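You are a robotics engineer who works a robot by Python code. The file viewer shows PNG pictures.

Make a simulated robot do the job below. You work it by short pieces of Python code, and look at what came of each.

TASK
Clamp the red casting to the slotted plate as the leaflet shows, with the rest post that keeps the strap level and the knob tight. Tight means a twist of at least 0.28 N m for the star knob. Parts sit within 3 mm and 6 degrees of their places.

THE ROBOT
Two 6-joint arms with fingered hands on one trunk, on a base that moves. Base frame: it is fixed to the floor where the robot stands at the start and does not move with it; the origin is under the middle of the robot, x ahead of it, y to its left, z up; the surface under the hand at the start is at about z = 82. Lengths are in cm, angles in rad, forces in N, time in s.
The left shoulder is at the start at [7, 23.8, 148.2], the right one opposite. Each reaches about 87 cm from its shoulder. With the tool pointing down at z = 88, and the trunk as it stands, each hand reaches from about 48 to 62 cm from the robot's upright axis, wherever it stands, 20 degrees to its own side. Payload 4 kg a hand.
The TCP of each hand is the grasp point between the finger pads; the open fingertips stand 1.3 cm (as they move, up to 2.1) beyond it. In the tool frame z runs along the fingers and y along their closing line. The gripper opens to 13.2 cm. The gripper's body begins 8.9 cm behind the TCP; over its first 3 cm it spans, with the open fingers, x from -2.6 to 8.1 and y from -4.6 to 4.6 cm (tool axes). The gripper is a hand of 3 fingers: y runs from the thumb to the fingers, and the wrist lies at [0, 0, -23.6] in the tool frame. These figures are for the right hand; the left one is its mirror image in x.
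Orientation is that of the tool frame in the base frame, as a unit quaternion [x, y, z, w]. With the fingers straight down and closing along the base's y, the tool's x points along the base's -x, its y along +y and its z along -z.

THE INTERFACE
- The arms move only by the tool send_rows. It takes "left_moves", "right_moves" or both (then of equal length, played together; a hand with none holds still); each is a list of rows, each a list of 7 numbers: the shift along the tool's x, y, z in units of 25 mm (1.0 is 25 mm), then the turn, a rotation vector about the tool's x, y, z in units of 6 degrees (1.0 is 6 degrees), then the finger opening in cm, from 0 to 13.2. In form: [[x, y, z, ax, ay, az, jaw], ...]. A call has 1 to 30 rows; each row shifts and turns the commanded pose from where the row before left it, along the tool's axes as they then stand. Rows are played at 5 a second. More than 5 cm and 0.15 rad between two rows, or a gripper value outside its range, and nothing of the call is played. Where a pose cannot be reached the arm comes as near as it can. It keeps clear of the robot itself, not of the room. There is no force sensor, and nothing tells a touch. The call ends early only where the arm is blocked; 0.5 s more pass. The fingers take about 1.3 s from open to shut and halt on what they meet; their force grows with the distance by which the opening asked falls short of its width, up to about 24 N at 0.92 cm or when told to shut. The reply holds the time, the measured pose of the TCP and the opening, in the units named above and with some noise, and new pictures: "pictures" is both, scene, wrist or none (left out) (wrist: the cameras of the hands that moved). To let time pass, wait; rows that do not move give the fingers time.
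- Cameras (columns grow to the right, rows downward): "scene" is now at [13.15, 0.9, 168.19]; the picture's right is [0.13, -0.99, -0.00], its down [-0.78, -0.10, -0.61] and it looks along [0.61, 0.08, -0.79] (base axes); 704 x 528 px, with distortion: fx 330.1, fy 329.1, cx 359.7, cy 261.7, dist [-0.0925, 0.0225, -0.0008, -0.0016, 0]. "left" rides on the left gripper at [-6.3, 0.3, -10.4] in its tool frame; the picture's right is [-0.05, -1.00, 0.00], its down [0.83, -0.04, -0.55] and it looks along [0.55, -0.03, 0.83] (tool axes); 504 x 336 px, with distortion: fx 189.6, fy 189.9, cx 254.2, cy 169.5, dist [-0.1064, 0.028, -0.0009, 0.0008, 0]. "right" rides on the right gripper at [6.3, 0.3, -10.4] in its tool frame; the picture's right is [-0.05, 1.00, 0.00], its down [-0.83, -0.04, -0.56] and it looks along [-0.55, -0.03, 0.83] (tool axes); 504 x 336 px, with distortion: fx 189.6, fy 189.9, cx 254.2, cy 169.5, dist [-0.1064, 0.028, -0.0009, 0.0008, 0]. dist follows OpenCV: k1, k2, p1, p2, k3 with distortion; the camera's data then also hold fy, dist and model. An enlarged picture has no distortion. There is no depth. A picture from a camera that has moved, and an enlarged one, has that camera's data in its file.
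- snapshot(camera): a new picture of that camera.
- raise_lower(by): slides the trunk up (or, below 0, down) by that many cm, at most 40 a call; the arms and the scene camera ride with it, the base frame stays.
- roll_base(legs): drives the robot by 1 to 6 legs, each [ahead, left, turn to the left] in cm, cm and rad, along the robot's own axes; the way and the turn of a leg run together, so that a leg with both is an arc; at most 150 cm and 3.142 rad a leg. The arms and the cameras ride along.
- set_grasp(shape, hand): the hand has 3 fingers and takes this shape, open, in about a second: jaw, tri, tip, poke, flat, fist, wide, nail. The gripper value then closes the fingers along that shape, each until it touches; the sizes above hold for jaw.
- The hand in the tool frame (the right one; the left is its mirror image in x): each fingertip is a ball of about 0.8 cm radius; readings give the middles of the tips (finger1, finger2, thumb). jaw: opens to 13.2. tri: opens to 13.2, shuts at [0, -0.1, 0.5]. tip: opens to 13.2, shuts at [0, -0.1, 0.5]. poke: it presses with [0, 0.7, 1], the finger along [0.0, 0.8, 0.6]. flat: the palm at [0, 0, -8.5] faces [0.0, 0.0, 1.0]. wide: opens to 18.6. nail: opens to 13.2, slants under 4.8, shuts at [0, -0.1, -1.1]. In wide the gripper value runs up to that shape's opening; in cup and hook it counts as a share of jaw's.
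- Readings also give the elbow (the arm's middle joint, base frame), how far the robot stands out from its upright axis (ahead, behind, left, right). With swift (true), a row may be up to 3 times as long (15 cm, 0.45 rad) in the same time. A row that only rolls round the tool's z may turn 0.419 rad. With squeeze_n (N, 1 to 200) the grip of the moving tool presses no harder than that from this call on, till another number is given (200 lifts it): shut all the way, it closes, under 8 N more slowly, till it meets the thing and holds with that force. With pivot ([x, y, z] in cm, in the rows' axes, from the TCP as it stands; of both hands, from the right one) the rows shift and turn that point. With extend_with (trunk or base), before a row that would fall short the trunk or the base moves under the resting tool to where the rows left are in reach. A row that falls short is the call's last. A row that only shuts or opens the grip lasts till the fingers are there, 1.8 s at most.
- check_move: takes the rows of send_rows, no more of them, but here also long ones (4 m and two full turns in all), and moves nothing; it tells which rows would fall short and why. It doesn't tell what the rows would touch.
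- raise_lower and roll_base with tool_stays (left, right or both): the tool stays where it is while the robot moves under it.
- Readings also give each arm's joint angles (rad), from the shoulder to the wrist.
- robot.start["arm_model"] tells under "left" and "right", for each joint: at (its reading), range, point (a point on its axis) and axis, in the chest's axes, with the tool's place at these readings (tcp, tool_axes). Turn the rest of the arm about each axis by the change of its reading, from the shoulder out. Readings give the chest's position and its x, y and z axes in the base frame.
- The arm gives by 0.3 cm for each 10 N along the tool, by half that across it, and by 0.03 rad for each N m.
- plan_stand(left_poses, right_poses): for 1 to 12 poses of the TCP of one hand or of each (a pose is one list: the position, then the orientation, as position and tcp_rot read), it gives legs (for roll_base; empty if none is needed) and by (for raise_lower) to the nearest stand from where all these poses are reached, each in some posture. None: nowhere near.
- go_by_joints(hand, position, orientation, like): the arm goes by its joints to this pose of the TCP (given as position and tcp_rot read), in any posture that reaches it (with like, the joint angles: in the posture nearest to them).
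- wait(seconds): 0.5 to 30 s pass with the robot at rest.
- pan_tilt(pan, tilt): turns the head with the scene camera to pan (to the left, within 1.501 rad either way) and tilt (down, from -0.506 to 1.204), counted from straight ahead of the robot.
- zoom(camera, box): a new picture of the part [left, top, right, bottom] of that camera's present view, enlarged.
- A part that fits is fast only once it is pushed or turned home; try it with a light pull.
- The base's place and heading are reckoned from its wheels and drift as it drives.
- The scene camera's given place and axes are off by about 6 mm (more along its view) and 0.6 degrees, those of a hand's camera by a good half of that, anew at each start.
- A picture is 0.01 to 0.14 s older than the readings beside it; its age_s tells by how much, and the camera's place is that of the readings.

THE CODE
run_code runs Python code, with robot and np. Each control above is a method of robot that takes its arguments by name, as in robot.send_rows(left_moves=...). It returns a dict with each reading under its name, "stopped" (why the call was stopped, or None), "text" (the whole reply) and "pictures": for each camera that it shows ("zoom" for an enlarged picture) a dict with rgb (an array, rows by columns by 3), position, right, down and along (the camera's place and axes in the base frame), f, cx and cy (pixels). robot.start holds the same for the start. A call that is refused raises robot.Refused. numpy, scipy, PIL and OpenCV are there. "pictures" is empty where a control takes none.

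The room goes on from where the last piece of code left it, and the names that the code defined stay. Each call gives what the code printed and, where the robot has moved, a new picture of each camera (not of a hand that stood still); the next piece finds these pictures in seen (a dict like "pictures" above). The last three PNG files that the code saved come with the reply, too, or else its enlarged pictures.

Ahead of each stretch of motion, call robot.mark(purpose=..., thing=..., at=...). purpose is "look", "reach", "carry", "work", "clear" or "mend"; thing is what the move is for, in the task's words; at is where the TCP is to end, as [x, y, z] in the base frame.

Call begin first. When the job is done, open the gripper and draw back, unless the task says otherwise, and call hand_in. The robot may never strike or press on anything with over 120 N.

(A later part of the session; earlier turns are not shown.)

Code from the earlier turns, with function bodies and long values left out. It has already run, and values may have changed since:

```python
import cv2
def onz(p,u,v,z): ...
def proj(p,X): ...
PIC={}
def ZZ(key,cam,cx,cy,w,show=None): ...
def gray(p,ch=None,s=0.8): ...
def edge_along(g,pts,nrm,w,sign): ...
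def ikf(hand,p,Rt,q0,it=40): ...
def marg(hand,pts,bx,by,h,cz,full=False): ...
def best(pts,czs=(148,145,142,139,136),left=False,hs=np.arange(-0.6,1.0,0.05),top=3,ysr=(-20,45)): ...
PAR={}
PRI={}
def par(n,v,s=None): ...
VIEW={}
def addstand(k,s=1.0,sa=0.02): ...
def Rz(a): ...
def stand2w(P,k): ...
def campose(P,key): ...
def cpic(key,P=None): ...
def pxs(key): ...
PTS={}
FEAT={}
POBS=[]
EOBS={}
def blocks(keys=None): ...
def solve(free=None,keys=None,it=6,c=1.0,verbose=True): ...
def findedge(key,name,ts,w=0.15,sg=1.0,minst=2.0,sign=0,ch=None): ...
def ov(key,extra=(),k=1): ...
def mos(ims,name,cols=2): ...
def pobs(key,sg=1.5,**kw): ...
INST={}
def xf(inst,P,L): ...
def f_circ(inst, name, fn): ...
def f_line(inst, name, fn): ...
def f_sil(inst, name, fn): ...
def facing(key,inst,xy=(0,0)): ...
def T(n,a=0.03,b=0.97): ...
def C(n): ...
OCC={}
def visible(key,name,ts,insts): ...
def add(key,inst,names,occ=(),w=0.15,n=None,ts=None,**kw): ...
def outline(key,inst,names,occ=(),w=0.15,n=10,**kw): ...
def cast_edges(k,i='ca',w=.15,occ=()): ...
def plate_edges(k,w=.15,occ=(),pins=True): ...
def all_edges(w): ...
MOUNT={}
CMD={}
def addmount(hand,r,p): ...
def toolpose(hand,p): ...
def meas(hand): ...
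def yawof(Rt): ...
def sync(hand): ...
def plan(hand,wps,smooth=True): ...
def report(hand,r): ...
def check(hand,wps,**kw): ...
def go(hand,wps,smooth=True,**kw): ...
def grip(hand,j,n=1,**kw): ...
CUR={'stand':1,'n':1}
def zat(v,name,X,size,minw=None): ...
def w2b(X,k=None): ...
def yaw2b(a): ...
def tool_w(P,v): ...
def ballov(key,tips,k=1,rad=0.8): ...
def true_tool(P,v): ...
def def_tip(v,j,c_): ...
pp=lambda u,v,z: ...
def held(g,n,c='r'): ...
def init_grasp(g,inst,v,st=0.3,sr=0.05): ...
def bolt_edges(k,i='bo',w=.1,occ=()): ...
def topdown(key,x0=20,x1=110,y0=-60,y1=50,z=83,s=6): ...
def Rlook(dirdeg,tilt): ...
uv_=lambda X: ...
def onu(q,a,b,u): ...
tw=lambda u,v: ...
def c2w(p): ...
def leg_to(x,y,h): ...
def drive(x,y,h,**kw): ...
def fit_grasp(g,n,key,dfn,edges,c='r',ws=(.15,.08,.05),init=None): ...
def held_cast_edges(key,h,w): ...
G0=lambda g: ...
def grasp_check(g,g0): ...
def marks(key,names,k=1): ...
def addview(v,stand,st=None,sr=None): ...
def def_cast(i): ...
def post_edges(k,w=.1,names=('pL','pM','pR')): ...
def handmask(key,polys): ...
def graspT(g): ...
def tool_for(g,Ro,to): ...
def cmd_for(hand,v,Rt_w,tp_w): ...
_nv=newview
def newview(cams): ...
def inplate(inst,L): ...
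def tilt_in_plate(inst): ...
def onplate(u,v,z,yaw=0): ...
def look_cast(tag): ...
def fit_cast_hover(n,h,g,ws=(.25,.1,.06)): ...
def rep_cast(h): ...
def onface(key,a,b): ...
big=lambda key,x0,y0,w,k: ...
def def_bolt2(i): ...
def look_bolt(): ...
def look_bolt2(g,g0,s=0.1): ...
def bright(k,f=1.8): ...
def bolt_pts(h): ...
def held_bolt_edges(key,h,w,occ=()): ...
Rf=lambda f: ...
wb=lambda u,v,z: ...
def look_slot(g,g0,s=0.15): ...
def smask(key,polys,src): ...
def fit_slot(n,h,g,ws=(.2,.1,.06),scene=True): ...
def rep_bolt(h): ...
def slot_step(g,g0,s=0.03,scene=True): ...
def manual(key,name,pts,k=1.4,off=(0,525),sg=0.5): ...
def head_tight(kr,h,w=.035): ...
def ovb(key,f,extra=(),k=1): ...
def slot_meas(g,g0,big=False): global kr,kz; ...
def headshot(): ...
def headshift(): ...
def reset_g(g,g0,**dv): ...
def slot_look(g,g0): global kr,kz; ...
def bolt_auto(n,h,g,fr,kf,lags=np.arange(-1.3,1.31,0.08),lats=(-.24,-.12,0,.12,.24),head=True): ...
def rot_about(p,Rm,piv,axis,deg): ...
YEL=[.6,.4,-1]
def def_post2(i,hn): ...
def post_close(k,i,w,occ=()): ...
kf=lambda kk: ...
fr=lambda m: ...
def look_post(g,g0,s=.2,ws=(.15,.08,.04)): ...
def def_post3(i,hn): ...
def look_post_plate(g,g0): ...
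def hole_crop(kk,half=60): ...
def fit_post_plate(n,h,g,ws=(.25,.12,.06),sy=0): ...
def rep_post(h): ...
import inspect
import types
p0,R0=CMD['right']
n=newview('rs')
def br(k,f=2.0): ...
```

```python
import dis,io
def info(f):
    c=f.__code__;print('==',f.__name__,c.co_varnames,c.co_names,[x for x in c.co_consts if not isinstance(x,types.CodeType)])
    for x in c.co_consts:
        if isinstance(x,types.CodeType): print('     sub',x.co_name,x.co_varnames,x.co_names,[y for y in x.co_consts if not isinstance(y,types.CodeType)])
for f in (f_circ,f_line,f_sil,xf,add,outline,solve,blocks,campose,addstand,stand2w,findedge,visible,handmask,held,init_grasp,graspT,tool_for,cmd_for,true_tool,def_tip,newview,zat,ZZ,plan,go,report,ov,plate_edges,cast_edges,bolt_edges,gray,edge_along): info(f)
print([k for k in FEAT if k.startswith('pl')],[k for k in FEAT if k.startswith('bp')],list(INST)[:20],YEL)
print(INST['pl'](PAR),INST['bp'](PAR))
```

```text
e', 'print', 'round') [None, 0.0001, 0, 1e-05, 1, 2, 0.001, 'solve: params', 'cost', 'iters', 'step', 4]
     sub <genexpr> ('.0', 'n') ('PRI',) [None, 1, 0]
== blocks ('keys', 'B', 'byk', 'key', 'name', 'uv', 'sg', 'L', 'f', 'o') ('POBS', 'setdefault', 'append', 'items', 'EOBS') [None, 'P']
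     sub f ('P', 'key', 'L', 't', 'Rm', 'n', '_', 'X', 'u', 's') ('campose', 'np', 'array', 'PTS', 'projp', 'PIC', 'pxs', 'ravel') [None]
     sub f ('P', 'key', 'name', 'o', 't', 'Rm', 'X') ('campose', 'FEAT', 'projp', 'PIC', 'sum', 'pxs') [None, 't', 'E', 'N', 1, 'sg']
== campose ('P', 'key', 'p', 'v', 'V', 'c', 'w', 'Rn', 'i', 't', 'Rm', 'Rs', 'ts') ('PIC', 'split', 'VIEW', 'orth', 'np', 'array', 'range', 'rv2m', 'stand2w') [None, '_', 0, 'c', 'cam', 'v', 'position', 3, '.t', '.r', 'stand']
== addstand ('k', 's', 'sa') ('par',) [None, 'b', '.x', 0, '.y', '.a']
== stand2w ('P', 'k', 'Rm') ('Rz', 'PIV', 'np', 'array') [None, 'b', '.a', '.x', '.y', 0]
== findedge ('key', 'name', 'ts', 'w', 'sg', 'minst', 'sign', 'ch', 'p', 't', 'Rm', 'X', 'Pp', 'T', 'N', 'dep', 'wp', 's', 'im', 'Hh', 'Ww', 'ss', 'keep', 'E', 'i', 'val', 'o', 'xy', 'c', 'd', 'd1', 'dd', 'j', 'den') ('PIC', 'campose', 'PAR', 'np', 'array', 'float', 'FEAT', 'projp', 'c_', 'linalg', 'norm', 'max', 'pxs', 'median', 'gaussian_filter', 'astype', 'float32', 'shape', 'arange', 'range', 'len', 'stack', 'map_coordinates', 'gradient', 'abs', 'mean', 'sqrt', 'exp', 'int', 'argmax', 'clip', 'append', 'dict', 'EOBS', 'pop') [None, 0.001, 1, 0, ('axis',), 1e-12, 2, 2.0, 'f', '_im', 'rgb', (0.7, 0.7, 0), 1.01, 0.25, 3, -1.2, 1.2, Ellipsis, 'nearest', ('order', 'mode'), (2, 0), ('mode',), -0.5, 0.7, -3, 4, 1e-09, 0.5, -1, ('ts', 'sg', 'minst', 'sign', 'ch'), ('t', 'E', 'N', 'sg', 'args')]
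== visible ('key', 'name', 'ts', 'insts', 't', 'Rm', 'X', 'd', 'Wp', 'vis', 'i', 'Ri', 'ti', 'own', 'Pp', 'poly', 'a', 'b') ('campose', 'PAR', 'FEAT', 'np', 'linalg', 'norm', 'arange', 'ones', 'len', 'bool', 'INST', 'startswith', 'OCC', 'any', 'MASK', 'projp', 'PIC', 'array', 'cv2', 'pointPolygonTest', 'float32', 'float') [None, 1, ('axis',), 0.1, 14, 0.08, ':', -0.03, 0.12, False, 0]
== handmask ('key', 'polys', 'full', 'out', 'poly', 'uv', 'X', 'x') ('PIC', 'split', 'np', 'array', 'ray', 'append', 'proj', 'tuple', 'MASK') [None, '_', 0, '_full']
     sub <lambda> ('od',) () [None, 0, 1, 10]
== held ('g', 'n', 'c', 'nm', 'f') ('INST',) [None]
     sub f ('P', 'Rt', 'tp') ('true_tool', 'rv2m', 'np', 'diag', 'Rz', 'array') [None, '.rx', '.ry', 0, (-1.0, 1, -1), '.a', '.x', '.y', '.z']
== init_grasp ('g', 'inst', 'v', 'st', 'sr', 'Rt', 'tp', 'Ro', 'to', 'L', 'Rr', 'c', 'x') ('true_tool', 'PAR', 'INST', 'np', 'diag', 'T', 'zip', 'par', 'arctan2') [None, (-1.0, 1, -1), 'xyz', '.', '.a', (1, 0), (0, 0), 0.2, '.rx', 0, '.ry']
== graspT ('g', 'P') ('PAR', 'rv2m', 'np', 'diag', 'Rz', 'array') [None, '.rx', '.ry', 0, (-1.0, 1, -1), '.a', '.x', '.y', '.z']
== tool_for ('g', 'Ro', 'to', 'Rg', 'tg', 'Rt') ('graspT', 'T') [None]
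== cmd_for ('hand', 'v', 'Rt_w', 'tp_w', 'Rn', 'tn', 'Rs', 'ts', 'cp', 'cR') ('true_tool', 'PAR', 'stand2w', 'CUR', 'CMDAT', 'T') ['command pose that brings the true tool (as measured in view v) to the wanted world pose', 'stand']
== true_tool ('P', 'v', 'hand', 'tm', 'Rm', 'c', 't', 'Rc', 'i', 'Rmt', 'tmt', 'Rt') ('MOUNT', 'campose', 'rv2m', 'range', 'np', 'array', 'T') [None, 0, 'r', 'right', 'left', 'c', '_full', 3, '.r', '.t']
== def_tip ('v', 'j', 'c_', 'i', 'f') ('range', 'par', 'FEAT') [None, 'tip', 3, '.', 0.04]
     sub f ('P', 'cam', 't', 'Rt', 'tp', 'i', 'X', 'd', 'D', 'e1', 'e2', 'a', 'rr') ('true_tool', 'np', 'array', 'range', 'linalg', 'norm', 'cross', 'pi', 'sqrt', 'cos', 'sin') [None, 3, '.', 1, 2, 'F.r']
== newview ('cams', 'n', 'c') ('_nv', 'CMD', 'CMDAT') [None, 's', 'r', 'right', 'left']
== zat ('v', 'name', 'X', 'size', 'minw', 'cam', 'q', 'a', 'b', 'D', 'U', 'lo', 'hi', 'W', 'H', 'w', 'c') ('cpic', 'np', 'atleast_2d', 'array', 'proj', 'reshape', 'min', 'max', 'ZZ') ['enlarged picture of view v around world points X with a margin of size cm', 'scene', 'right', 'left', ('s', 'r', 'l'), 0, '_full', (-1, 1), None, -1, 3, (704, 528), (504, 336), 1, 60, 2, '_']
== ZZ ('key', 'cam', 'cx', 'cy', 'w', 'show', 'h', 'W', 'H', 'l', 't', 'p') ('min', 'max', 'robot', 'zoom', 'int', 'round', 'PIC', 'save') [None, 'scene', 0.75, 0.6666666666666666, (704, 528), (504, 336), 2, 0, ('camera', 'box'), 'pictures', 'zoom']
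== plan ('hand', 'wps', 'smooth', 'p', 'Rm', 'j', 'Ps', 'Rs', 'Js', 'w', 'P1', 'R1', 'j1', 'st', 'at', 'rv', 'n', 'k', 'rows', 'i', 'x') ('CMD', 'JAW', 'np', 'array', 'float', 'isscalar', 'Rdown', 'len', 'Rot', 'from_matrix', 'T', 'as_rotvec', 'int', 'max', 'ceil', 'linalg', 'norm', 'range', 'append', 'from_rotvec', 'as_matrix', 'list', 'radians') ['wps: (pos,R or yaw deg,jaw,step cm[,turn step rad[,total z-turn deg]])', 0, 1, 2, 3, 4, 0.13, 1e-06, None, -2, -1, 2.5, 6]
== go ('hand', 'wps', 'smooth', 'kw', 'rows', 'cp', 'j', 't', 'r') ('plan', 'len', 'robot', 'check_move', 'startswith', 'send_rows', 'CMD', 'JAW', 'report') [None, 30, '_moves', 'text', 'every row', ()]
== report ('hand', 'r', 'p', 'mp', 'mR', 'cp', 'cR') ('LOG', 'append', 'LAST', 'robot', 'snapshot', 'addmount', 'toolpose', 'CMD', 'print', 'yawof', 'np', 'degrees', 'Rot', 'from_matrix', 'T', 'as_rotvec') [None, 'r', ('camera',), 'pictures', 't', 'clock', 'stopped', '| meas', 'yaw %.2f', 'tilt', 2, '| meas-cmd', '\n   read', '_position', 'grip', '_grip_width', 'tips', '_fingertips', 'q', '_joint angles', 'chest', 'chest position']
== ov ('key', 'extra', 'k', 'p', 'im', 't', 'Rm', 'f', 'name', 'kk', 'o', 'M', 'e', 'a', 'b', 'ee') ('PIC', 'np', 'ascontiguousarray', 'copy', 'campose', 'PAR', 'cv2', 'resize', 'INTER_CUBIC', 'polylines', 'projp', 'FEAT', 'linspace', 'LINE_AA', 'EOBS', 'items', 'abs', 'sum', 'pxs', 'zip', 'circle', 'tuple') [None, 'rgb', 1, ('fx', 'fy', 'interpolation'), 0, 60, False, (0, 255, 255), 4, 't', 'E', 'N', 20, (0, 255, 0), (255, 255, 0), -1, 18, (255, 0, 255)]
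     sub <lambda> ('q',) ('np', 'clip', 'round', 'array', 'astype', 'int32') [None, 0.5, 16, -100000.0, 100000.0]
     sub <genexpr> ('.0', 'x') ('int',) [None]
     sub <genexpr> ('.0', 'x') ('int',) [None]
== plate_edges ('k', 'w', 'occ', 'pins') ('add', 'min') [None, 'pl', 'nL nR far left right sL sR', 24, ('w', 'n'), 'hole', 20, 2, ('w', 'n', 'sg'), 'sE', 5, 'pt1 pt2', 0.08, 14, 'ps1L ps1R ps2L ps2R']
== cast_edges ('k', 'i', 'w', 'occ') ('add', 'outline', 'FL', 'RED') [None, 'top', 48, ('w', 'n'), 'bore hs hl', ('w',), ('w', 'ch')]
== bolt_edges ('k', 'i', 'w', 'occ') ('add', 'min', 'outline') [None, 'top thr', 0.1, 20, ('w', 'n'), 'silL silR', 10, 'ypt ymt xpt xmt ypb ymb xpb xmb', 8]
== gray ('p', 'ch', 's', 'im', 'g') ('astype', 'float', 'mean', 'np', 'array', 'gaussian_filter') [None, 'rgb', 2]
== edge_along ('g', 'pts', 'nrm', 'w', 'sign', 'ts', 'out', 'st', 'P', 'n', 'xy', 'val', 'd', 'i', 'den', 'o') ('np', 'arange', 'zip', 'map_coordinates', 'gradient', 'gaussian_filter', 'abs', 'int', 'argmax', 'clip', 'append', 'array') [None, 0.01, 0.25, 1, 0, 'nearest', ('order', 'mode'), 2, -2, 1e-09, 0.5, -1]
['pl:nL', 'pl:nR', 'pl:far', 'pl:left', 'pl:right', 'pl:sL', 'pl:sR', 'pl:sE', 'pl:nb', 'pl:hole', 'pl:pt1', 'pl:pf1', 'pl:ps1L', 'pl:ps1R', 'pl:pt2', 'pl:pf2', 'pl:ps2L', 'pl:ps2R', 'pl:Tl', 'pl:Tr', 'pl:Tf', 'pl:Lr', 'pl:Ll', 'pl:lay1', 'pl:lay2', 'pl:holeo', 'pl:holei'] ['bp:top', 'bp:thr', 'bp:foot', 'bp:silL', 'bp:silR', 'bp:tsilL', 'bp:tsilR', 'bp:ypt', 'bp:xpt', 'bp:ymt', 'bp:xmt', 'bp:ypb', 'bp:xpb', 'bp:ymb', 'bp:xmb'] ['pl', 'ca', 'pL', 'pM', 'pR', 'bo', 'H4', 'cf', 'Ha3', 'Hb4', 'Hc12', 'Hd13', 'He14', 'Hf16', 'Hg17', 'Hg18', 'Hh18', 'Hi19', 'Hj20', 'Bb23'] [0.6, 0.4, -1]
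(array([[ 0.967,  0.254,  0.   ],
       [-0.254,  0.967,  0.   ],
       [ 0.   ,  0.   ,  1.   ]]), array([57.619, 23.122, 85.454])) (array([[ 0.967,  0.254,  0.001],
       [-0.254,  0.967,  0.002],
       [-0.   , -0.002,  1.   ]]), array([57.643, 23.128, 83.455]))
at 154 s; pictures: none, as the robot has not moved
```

```python
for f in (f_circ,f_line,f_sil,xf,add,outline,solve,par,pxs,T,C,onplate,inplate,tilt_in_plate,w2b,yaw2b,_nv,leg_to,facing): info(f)
print({k:PRI[k] for k in PRI if k.startswith(('cl.','cr.','cs.','F.','tip'))})
print({k:round(float(PAR[k]),4) for k in PAR if k.startswith(('cl.','cr.','cs.','F.','tip','Q.','B.','pR','zt','C.'))})
print(MOUNT)
print(len(EOBS),len(POBS),len(PAR))
```

```text
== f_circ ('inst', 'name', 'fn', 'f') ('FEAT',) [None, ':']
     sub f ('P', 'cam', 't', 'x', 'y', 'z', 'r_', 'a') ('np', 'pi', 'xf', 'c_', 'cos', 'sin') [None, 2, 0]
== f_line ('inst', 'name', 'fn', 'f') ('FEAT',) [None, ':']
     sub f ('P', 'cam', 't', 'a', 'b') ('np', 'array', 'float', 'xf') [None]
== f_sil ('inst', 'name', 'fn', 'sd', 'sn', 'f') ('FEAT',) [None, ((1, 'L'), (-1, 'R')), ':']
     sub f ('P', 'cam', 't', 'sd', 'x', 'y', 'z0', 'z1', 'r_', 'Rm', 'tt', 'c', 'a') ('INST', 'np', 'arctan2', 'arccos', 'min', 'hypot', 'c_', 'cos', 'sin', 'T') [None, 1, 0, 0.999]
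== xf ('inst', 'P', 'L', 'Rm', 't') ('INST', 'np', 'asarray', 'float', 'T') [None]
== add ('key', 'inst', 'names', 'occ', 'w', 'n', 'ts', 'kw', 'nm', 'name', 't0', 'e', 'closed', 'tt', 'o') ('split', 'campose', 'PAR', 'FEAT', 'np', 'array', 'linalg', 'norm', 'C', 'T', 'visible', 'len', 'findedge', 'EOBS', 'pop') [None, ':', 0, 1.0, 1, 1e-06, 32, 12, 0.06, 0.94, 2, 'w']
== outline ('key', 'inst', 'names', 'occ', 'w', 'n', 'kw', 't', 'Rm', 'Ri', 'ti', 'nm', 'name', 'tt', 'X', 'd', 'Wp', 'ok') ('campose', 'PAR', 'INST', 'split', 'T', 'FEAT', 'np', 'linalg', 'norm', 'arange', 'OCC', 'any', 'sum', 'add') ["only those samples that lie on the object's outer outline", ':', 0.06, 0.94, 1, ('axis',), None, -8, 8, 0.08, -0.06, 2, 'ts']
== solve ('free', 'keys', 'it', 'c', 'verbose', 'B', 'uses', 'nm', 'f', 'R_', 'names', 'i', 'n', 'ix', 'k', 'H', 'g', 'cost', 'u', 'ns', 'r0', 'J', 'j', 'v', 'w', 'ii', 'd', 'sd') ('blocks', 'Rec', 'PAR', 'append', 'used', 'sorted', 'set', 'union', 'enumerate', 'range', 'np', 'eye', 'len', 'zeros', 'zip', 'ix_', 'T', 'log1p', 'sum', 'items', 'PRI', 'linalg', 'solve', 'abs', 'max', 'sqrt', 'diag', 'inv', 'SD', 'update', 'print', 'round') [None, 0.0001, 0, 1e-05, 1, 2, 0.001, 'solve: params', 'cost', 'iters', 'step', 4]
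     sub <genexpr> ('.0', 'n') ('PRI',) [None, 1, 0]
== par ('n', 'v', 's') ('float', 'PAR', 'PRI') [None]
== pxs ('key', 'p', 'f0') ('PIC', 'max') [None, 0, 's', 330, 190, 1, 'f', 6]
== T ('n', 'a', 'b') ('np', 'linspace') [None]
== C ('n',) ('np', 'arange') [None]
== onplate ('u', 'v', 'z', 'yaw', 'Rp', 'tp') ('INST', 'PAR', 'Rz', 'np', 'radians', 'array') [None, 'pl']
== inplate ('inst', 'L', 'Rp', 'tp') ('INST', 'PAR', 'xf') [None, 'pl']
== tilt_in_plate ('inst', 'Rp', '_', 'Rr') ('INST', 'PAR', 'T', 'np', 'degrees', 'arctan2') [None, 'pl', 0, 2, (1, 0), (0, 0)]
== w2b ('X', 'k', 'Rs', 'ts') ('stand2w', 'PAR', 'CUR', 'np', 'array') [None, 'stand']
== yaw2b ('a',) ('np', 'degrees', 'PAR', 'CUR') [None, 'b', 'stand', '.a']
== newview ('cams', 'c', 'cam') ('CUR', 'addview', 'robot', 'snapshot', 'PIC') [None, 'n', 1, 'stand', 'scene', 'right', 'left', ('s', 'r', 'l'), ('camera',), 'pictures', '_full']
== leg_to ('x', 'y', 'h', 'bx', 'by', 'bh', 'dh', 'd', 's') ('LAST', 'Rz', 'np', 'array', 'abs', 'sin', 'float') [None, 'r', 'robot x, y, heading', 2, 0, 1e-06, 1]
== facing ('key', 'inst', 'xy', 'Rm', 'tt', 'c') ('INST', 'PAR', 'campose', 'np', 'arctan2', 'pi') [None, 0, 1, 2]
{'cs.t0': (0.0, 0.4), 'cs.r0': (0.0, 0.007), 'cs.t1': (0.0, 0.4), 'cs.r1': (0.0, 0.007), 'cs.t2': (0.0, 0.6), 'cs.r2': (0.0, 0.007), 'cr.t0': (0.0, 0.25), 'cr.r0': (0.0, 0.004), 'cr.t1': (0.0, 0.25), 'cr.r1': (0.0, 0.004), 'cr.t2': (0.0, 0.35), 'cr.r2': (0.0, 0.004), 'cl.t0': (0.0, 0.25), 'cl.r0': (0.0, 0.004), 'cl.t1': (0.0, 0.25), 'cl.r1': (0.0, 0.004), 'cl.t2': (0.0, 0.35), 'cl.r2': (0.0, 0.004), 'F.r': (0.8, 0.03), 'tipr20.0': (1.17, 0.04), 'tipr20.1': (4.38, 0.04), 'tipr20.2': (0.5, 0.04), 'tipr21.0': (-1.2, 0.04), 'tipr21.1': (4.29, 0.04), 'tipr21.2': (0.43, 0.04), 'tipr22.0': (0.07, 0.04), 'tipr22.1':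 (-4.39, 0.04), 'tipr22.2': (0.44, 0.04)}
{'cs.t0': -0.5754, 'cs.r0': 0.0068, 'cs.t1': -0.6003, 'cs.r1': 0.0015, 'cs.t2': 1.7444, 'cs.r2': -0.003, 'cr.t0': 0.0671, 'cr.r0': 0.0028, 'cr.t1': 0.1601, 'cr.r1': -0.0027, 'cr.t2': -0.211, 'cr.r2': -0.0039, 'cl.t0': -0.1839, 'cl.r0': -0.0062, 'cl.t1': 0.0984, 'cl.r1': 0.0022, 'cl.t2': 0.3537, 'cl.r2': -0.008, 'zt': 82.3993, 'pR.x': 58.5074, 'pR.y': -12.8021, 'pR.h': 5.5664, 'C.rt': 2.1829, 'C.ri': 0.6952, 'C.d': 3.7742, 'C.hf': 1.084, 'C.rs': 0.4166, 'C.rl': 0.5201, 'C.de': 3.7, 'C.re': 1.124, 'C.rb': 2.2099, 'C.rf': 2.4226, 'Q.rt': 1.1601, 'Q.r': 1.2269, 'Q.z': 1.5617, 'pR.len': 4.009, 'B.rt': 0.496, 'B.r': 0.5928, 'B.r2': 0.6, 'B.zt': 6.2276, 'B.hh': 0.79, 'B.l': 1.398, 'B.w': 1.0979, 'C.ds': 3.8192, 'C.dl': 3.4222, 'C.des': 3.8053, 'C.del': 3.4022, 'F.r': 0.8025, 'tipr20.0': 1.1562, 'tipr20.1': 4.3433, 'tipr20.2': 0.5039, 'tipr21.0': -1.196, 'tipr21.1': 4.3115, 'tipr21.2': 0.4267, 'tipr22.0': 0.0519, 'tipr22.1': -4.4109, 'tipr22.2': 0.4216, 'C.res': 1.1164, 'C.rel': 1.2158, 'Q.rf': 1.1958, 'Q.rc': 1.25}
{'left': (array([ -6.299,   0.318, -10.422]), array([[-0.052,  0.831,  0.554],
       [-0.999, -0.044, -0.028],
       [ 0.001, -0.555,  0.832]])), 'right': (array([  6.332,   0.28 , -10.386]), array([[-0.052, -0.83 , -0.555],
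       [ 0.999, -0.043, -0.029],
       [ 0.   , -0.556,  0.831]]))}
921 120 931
at 154 s; pictures: none, as the robot has not moved
```

```python
for k_,v_ in dict(w=1.6,t=1.5,Ln=4.7,Lh=6.6,Lt=3.0,wn=0.85,hr=0.8,he=0.2).items(): par('S.'+k_,v_,1.0)
par('S.c',0.06,0)
par('st.x',66,5);par('st.y',58,5);par('st.a',-2.2,1)
INST['st']=lambda P:(Rz(P['st.a']),np.array([P['st.x'],P['st.y'],P['zt']]))
def s_c(P,nm,z):
    sg=1 if nm[1]=='p' else -1
    x,y={'h':(P['S.w'],-P['S.Lh']),'t':(P['S.w'],P['S.Lt']),'n':(P['S.wn'],P['S.Ln'])}[nm[0]]
    return (sg*x,y,z)
SE={'heel':('hm','hp'),'sp':('hp','tp'),'ap':('tp','np'),'nose':('np','nm'),'am':('nm','tm'),'sm':('tm','hm')}
def stad(P,t,r_,z):
    a=2*np.pi*np.asarray(t)*1.0
    # stadium by arc length
    e=P['S.he'];Lp=2*np.pi*r_+4*e;s=(np.asarray(t)%1.0)*Lp;out=[]
    for q in s:
        if q<e: out.append((r_,q,z))
        elif q<e+np.pi*r_: a=(q-e)/r_;out.append((r_*np.cos(a),e+r_*np.sin(a),z))
        elif q<3*e+np.pi*r_: out.append((-r_,e-(q-e-np.pi*r_),z))
        elif q<3*e+2*np.pi*r_: a=(q-3*e-np.pi*r_)/r_;out.append((-r_*np.cos(a),-e-r_*np.sin(a),z))
        else: out.append((r_,q-Lp,z))
    return np.array(out)
def occ_strap(L,P,m):
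    x=np.abs(L[...,0]);y=L[...,1];z=L[...,2]
    lim=np.where(y<P['S.Lt'],P['S.w'],P['S.w']+(P['S.wn']-P['S.w'])*(y-P['S.Lt'])/(P['S.Ln']-P['S.Lt']))
    return (x<lim+m)&(y<P['S.Ln']+m)&(y>-P['S.Lh']-m)&(z>-m)&(z<P['S.t']+m)
def def_strap(i):
    for nm,(a,b) in SE.items():
        f_line(i,nm+'T',lambda P,a=a,b=b:(s_c(P,a,P['S.t']-0.03),s_c(P,b,P['S.t']-0.03)))
        f_line(i,nm+'B',lambda P,a=a,b=b:(s_c(P,a,0.03),s_c(P,b,0.03)))
    for c_ in ('hm','hp','tp','np','nm','tm'):
        f_line(i,c_+'V',lambda P,c_=c_:(s_c(P,c_,0),s_c(P,c_,P['S.t'])))
        PTS[f'{i}_{c_}T']=lambda P,c_=c_:xf(i,P,s_c(P,c_,P['S.t']));PTS[f'{i}_{c_}B']=lambda P,c_=c_:xf(i,P,s_c(P,c_,0))
    PTS[i+'_hole']=lambda P:xf(i,P,(0,0,P['S.t']))
    FEAT[i+':hole']=lambda P,cam,t:xf(i,P,stad(P,t,P['S.hr'],P['S.t']))
    OCC[i]=occ_strap
def_strap('st')
pobs('s50_strap',st_hmT=(176,121),st_hpT=(80,241),st_tmT=(541,229),st_nmT=(590,285),st_npT=(551,347),st_tpT=(458,351),st_hpB=(114,279),st_tpB=(484,389),st_npB=(577,376),st_nmB=(618,319),st_hole=(377,254))
pobs('s1_strap',st_hmT=(264,101),st_tmT=(497,280),st_npT=(465,384),st_npB=(485,411),st_nmB=(533,368),st_tpB=(414,400),st_hole=(366,265))
pobs('l1_strap',st_hole=(280,159),st_nmB=(439,223),st_npB=(428,264),st_tpT=(361,260),st_hpT=(72,90))
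for w in (.2,.08):
    add('s50_plate','pl','nL nR far left right sL sR',('bp',),w=w,n=24)
    solve(lambda m:m.startswith(('S.','st.','vs50.')),lambda k:'strap' in k or k=='s50_plate',c=2)
print({k:round(float(PAR[k]),3) for k in PAR if k.startswith(('S.','st.','vs50'))})
allS=lambda i:[k for k in FEAT if k.startswith(i+':')]
mos([ov(k,allS('st')) for k in ('s50_strap','s1_strap','l1_strap')]+[ov('s50_plate')],'a.png',2)
```

```text
solve: params 15 cost 543.5 iters 6 step 0.0554
solve: params 15 cost 451.5 iters 6 step 0.006
{'vs50.t0': -0.005, 'vs50.r0': -0.0, 'vs50.t1': -0.01, 'vs50.r1': -0.0, 'vs50.t2': 0.029, 'vs50.r2': -0.004, 'S.w': 1.64, 'S.t': 1.841, 'S.Ln': 4.729, 'S.Lh': 6.653, 'S.Lt': 2.943, 'S.wn': 0.824, 'S.hr': 0.8, 'S.he': 0.2, 'S.c': 0.06, 'st.x': 70.539, 'st.y': 60.361, 'st.a': -3.666}
at 154 s; pictures: a.png
```

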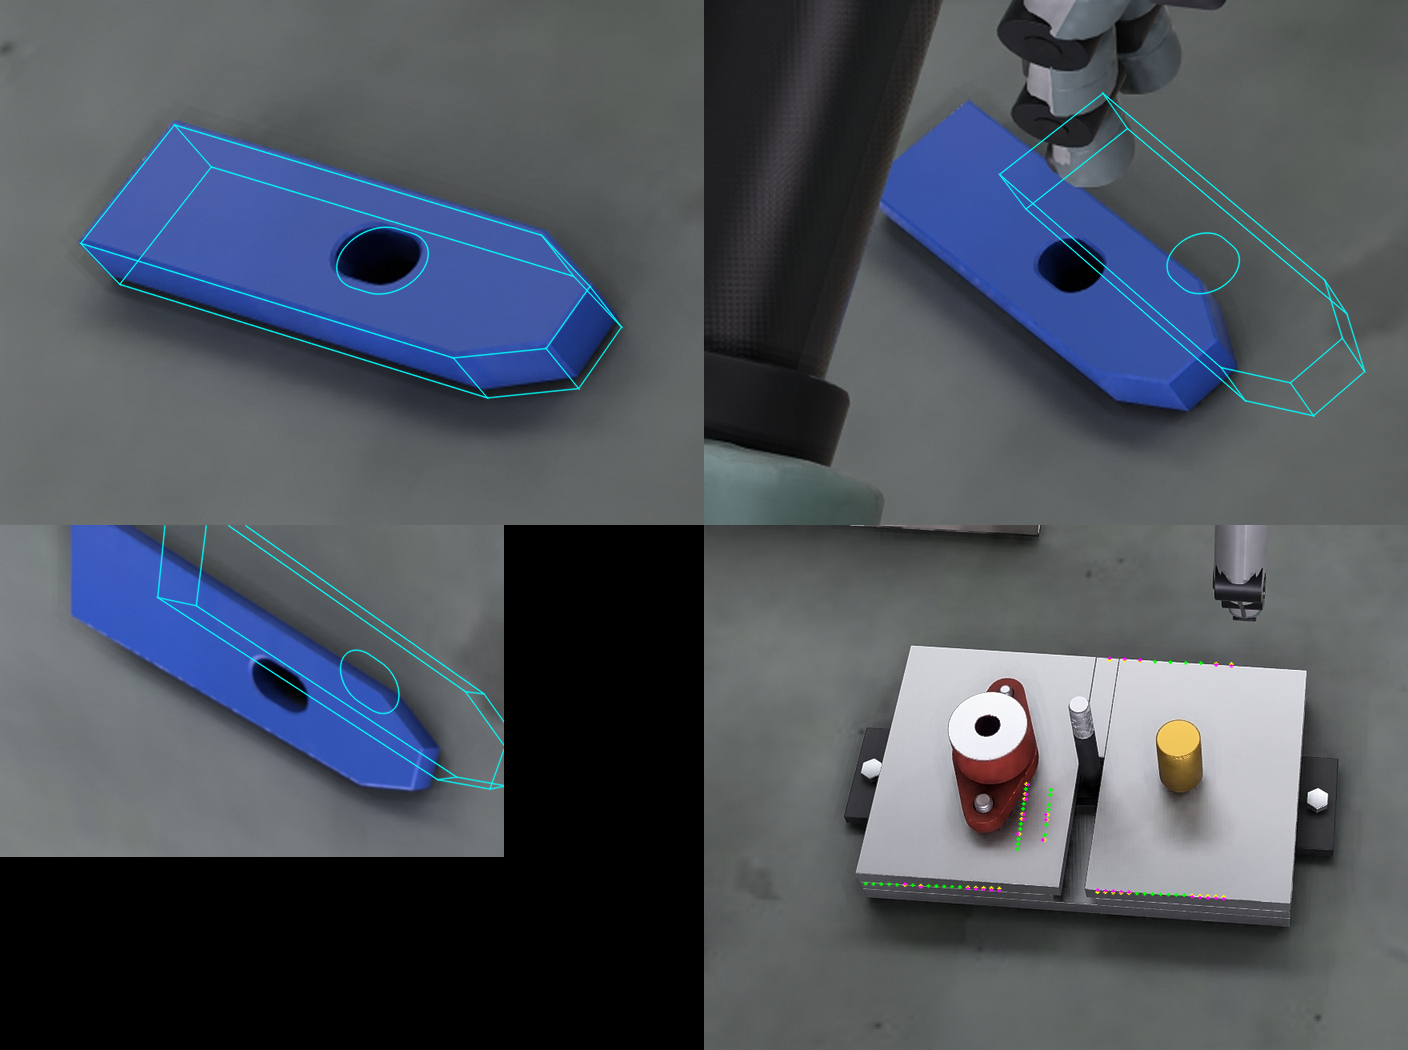

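```python
for k in ('s47_full','s48_full','s49_full','s49_plate','s50_full','s50_plate','s50_strap'):
    p=PIC[k];print(k,np.array(p['position']),np.array(p['along']),np.array(p['right']),p['f'],p['cx'],p['cy'],VIEW[k.split('_')[0]])
for v in ('vs46','vs47','vs48','vs49','vs50'):
    if v+'.t0' in PAR: print(v,[round(PAR[f'{v}.{c}{i}'],4) for c in 'tr' for i in range(3)],PRI[v+'.t0'],PRI[v+'.r0'])
pl=['pl:'+x for x in 'nL nR far left right sL sR'.split()]
mos([ov('s49_plate',pl),ov('s50_plate',pl),ov('s48_plate',pl),ov('s50_full',pl)],'a.png',2)
```

```text
s47_full [  9.79  20.33 167.73] [ 0.564 -0.143 -0.813] [-0.243 -0.97   0.002] 330.1 359.7 261.7 {'cam': 's', 'stand': 6}
s48_full [  9.79  20.33 167.73] [ 0.564 -0.143 -0.813] [-0.243 -0.97   0.002] 330.1 359.7 261.7 {'cam': 's', 'stand': 6}
s49_full [  9.69  20.34 167.75] [ 0.565 -0.143 -0.813] [-0.243 -0.97   0.002] 330.1 359.7 261.7 {'cam': 's', 'stand': 6}
s49_plate [  9.69  20.34 167.75] [ 0.565 -0.143 -0.813] [-0.243 -0.97   0.002] 2029.8 564.7 -1.8 {'cam': 's', 'stand': 6}
s50_full [  9.77  20.29 167.74] [ 0.565 -0.143 -0.813] [-0.243 -0.97   0.002] 330.1 359.7 261.7 {'cam': 's', 'stand': 2}
s50_plate [  9.77  20.29 167.74] [ 0.565 -0.143 -0.813] [-0.243 -0.97   0.002] 1600.6 565.4 42.4 {'cam': 's', 'stand': 2}
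s50_strap [  9.77  20.29 167.74] [ 0.565 -0.143 -0.813] [-0.243 -0.97   0.002] 4297.8 2741.1 -120.6 {'cam': 's', 'stand': 2}
vs46 [np.float64(0.0056), np.float64(0.0027), np.float64(-0.0043), np.float64(0.0001), np.float64(0.0002), np.float64(-0.0005)] (0.0, 0.04) (0.0, 0.001)
vs47 [np.float64(-0.0009), np.float64(0.001), np.float64(0.0103), np.float64(0.0002), np.float64(0.0001), np.float64(-0.0005)] (0.0, 0.04) (0.0, 0.001)
vs48 [np.float64(0.0036), np.float64(0.0024), np.float64(0.0008), np.float64(0.0001), np.float64(0.0002), np.float64(-0.0004)] (0.0, 0.04) (0.0, 0.001)
vs49 [np.float64(-0.0007), np.float64(0.0078), np.float64(0.0118), np.float64(0.0), np.float64(0.0001), np.float64(-0.0005)] (0.0, 0.04) (0.0, 0.001)
vs50 [np.float64(-0.0051), np.float64(-0.0097), np.float64(0.029), np.float64(-0.0001), np.float64(-0.0002), np.float64(-0.0044)] (0.0, 0.04) (0.0, 0.001)
at 154 s; pictures: a.png
```

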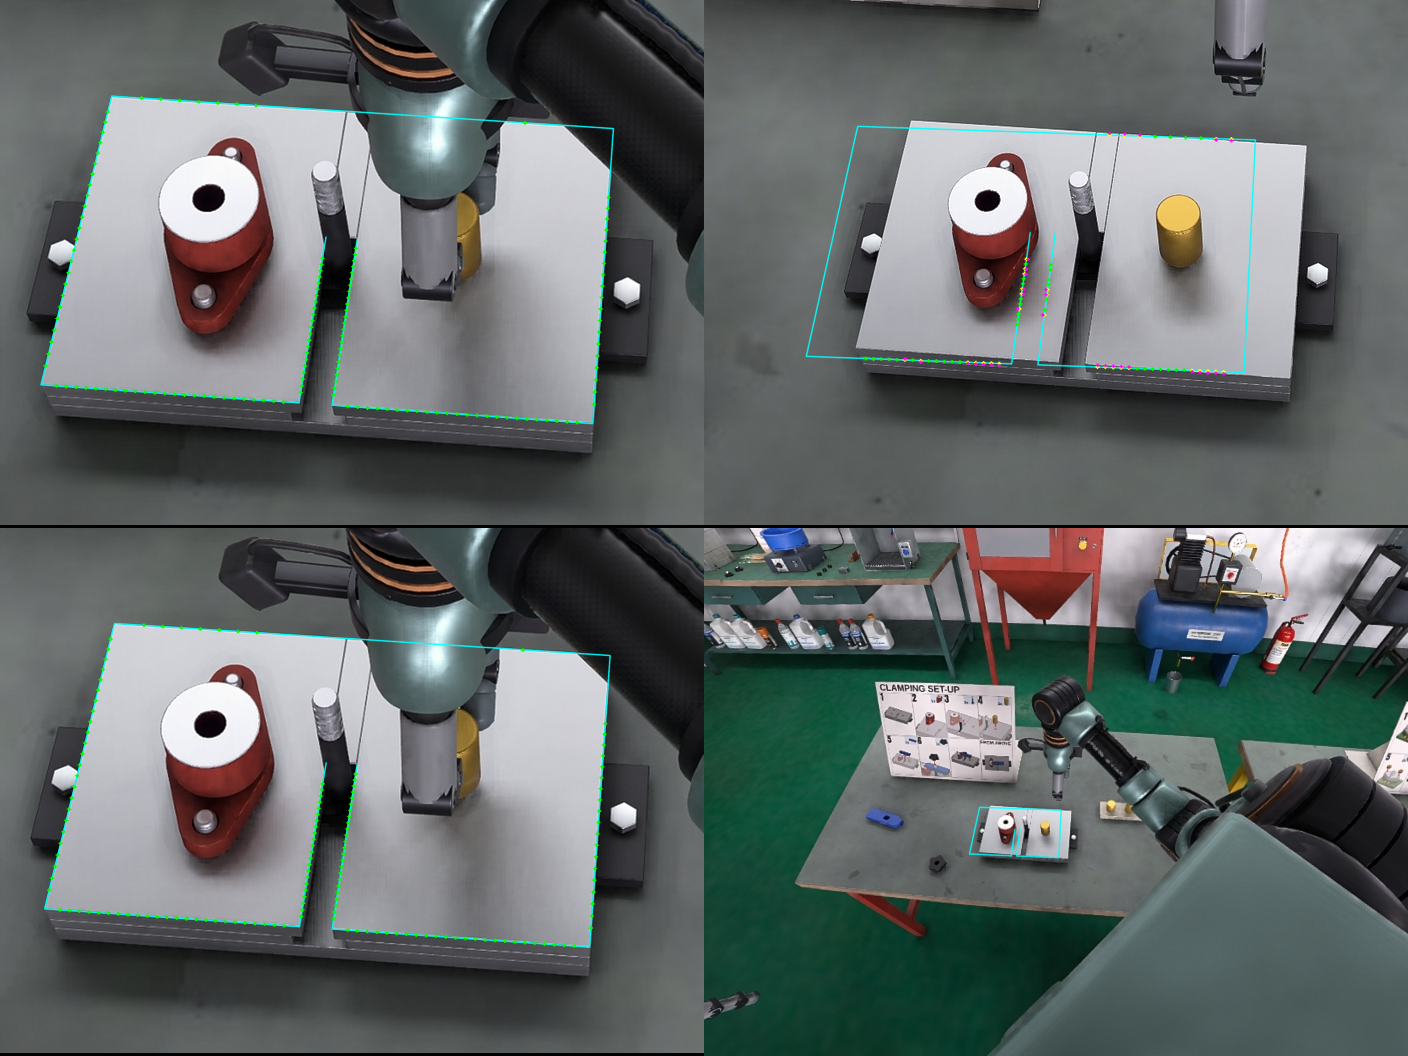

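```python
print([(v,VIEW[v]['stand']) for v in VIEW if int(''.join(c for c in v if c.isdigit()) or 0)>=48])
print([k for k in PIC if k.startswith(('s50','r50'))],[k for k in EOBS if k[0].startswith(('s50','r50'))],[(k,n_) for k,n_,_,_ in POBS if k.startswith(('s50','r50'))])
for k in [k for k in EOBS if k[0].startswith(('s50_','r50_'))]: EOBS.pop(k)
POBS[:]=[o for o in POBS if not (o[0].startswith(('s50_','r50_')) and o[0]!='s50_strap')]
VIEW['s50']['stand']=6;VIEW['r50']['stand']=6
for c in 'tr':
    for i in range(3): PAR[f'vs50.{c}{i}']=0.
CUR['n']=200
for w in (.2,.08):
    add('s50_plate','pl','nL nR far left right sL sR',('bp',),w=w,n=24)
    solve(lambda m:m.startswith(('S.','st.','vs50.')),lambda k:'strap' in k or k=='s50_plate',c=2,it=12)
print({k:round(float(PAR[k]),3) for k in PAR if k.startswith(('S.','st.','vs50'))})
mos([ov(k,allS('st')) for k in ('s50_strap','s1_strap','l1_strap')]+[ov('s50_plate')],'a.png',2)
```

```text
[('s50', 2), ('r48', 6), ('s48', 6), ('r49', 6), ('s49', 6), ('r50', 6)]
['s50_full', 'r50_full', 's50_plate', 'r50_plate', 's50_strap', 's50_knob', 's50_knobb'] [('s50_plate', 'pl:nL'), ('s50_plate', 'pl:nR'), ('s50_plate', 'pl:far'), ('s50_plate', 'pl:sL'), ('s50_plate', 'pl:sR')] [('s50_strap', 'st_hmT'), ('s50_strap', 'st_hpT'), ('s50_strap', 'st_tmT'), ('s50_strap', 'st_nmT'), ('s50_strap', 'st_npT'), ('s50_strap', 'st_tpT'), ('s50_strap', 'st_hpB'), ('s50_strap', 'st_tpB'), ('s50_strap', 'st_npB'), ('s50_strap', 'st_nmB'), ('s50_strap', 'st_hole')]
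solve: params 15 cost 32.9 iters 8 step 0.0009
solve: params 15 cost 32.7 iters 1 step 0.0007
{'vs50.t0': 0.003, 'vs50.r0': 0.0, 'vs50.t1': 0.01, 'vs50.r1': 0.001, 'vs50.t2': 0.013, 'vs50.r2': 0.001, 'S.w': 1.659, 'S.t': 1.443, 'S.Ln': 5.012, 'S.Lh': 6.502, 'S.Lt': 3.205, 'S.wn': 0.798, 'S.hr': 0.8, 'S.he': 0.2, 'S.c': 0.06, 'st.x': 70.19, 'st.y': 63.998, 'st.a': -3.628}
at 154 s; pictures: a.png
```

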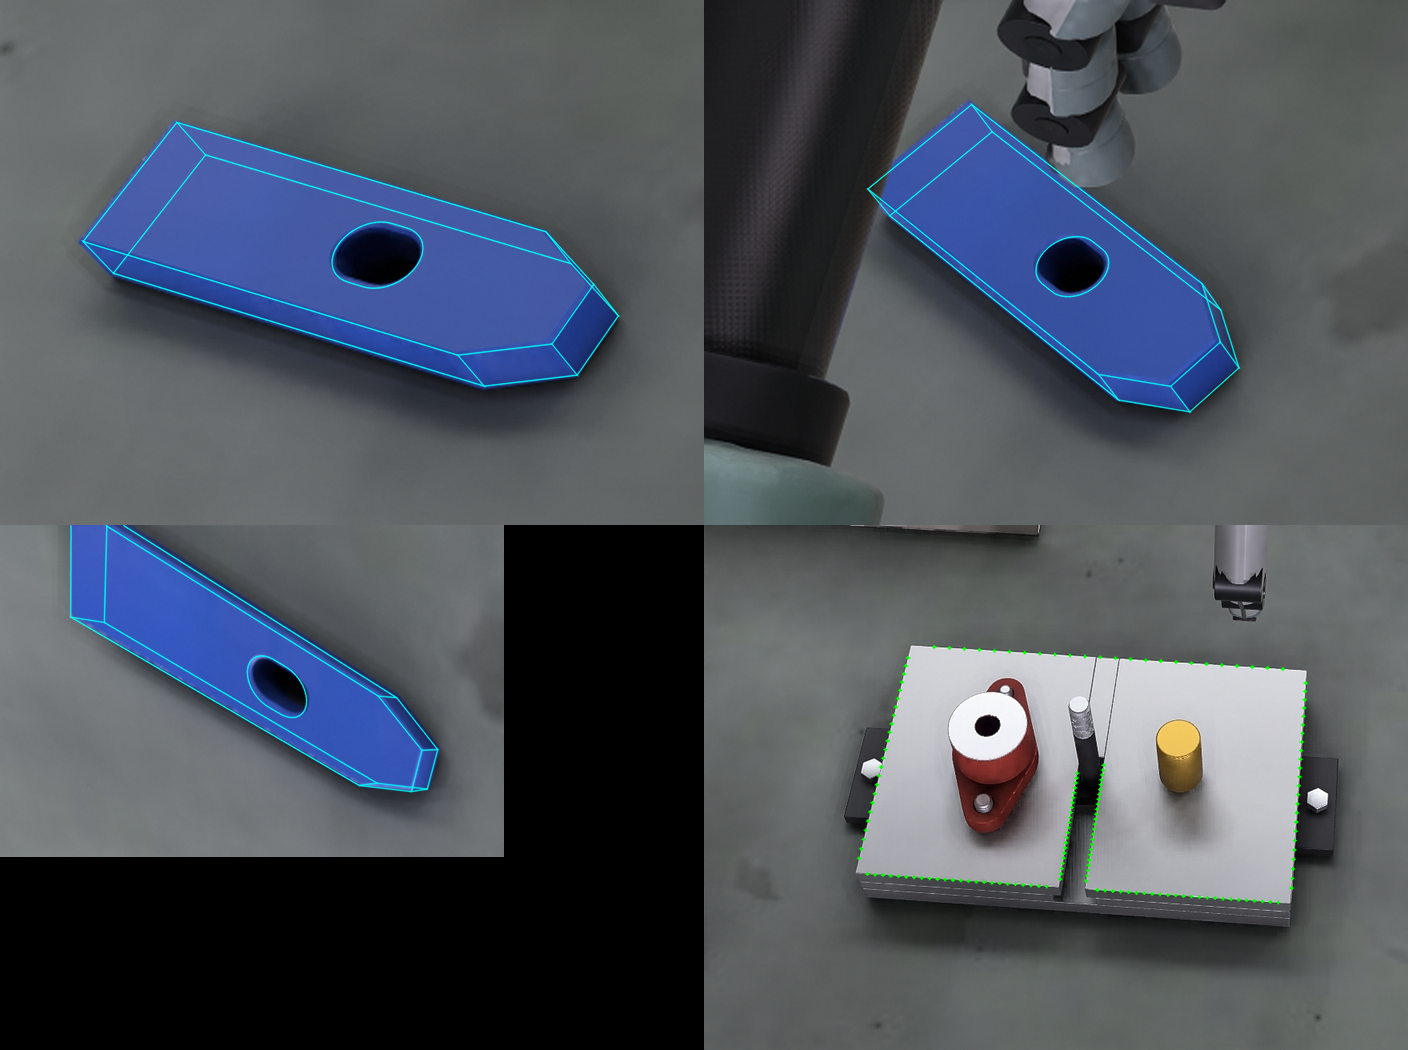

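```python
q=cpic('s50_full')
for nm,uv in dict(leafBL=(187,248),leafBR=(311,254),tabNL=(92,355),tabFL=(178,200)).items(): print(nm,onz(q,*uv,PAR['zt']))
def rect(key,c,z,half=3.5,s=80,f=1.0,Rm=np.eye(3)):
    q=cpic(key);g=(np.arange(int(2*half*s))+.5)/s-half;X,Y=np.meshgrid(g,-g)
    W=np.c_[X.ravel(),Y.ravel(),0*X.ravel()]@Rm.T+[c[0],c[1],z];U=proj(q,W).astype(np.float32)
    im=cv2.remap(PIC[key]['rgb'],U[:,0].reshape(X.shape),U[:,1].reshape(X.shape),cv2.INTER_CUBIC)
    return np.clip(im.astype(float)*f,0,255).astype(np.uint8)
print(onz(cpic('s50_knob'),336,242,PAR['zt']+1.4),[(k,PAR[k]) for k in PAR if k.startswith('kn')])
ims=[]
for k in ('s50_knob','s1_knob','l1_knob','l0_knob','r16_knob','s0_knob'):
    im=rect(k,(53.14,48.33),PAR['zt']+1.39,f=2.0)
    for r_ in (0.6,1.8,2.4): cv2.circle(im,(280,280),int(r_*80),(0,255,255),1,cv2.LINE_AA)
    ims.append(im)
mos(ims,'a.png',3)
```

```text
leafBL [87.725 65.311 82.399]
leafBR [77.71  24.789 82.399]
tabNL [53.859 87.796 82.399]
tabFL [112.412  71.829  82.399]
[52.972 48.433 83.799] [('kn.x', np.float64(53.0336750823586)), ('kn.y', np.float64(48.351975582219)), ('kn.h', np.float64(1.36479030363666))]
at 154 s; pictures: a.png
```

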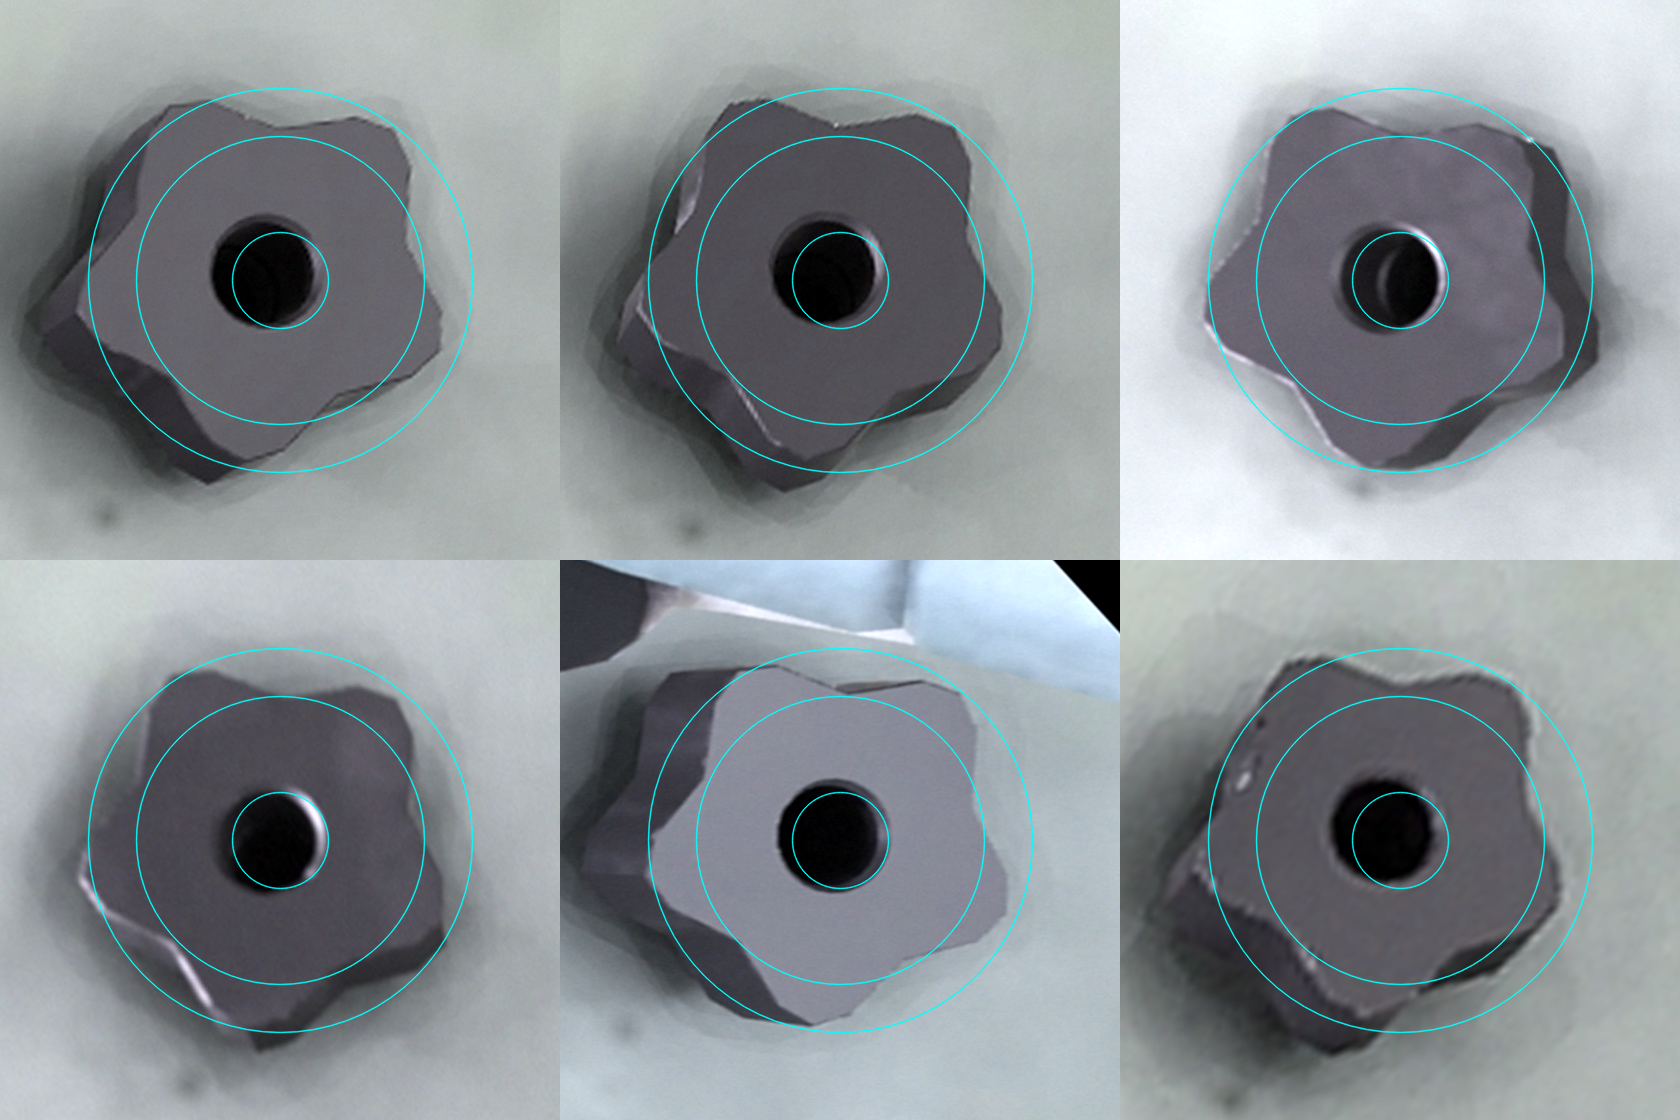

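```python
Gs=xf('st',PAR,[0,-1.2,0.9]);print(Gs)
pts=[Gs,Gs+[0,0,6],(53.0,48.4,83.5),(57.6,23.1,90),(57.6,23.1,97)]
best(pts,left=True,hs=np.arange(-0.9,0.3,0.05),top=8,ysr=(-10,60),czs=(148,145,142))
for st_ in [(3,40,-0.75,148),(6,36,-0.65,148),(8,33,-0.55,148),(10,28,-0.5,148),(14,22,-0.4,148)]:
    m,qs=marg('left',pts,*st_,full=True);print(st_,m,'u',uv_(np.array([st_[0],st_[1],0])));print(qs)
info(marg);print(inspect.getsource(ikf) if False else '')
```

```text
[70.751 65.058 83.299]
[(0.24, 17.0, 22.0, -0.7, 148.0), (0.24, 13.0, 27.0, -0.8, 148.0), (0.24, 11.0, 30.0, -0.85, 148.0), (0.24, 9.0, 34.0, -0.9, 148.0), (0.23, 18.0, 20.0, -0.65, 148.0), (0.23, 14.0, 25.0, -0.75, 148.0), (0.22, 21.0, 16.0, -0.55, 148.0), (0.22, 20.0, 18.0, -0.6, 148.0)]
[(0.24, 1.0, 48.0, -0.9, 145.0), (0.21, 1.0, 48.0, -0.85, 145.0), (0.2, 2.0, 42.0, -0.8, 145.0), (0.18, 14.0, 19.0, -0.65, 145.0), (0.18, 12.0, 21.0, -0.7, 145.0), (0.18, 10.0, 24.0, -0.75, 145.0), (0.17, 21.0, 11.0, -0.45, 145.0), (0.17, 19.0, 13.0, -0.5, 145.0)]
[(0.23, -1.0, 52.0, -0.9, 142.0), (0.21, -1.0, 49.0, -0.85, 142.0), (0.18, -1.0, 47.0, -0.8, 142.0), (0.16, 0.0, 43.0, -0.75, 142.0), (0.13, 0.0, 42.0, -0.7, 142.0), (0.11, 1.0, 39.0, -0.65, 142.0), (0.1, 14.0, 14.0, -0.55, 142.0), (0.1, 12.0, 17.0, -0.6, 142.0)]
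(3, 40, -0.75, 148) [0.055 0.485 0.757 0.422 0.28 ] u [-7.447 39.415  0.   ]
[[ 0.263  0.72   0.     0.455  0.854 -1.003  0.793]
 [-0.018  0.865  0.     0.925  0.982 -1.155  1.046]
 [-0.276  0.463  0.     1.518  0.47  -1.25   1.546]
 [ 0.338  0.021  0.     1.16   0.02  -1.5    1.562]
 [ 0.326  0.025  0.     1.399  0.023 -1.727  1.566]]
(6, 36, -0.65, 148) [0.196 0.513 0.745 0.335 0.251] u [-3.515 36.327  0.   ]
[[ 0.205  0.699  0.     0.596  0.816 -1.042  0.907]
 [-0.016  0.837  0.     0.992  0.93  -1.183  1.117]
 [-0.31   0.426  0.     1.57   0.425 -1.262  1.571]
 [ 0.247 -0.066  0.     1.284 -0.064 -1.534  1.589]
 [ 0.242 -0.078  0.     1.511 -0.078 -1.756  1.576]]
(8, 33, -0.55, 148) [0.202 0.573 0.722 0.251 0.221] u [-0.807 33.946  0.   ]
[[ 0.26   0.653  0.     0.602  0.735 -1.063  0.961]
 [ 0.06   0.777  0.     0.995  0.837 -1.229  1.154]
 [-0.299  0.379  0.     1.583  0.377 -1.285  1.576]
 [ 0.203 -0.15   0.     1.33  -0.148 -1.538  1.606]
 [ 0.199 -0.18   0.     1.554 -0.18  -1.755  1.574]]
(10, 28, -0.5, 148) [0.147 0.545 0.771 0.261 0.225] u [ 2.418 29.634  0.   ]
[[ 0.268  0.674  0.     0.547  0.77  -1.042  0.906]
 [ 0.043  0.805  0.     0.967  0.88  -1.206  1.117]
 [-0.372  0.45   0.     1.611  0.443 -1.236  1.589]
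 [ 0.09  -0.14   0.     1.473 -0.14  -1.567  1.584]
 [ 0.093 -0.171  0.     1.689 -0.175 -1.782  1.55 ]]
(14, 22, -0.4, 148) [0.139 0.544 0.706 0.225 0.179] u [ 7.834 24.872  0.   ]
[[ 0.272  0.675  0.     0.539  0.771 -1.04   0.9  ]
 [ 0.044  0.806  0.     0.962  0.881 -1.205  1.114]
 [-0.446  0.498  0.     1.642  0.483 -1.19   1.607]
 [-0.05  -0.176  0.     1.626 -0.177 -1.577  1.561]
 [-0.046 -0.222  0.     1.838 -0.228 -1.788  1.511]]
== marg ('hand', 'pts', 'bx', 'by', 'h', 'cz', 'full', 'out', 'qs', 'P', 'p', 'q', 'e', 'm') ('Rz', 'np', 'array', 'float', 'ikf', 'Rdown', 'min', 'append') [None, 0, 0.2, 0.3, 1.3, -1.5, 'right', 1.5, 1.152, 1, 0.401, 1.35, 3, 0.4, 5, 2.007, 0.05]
at 154 s; pictures: none, as the robot has not moved
```

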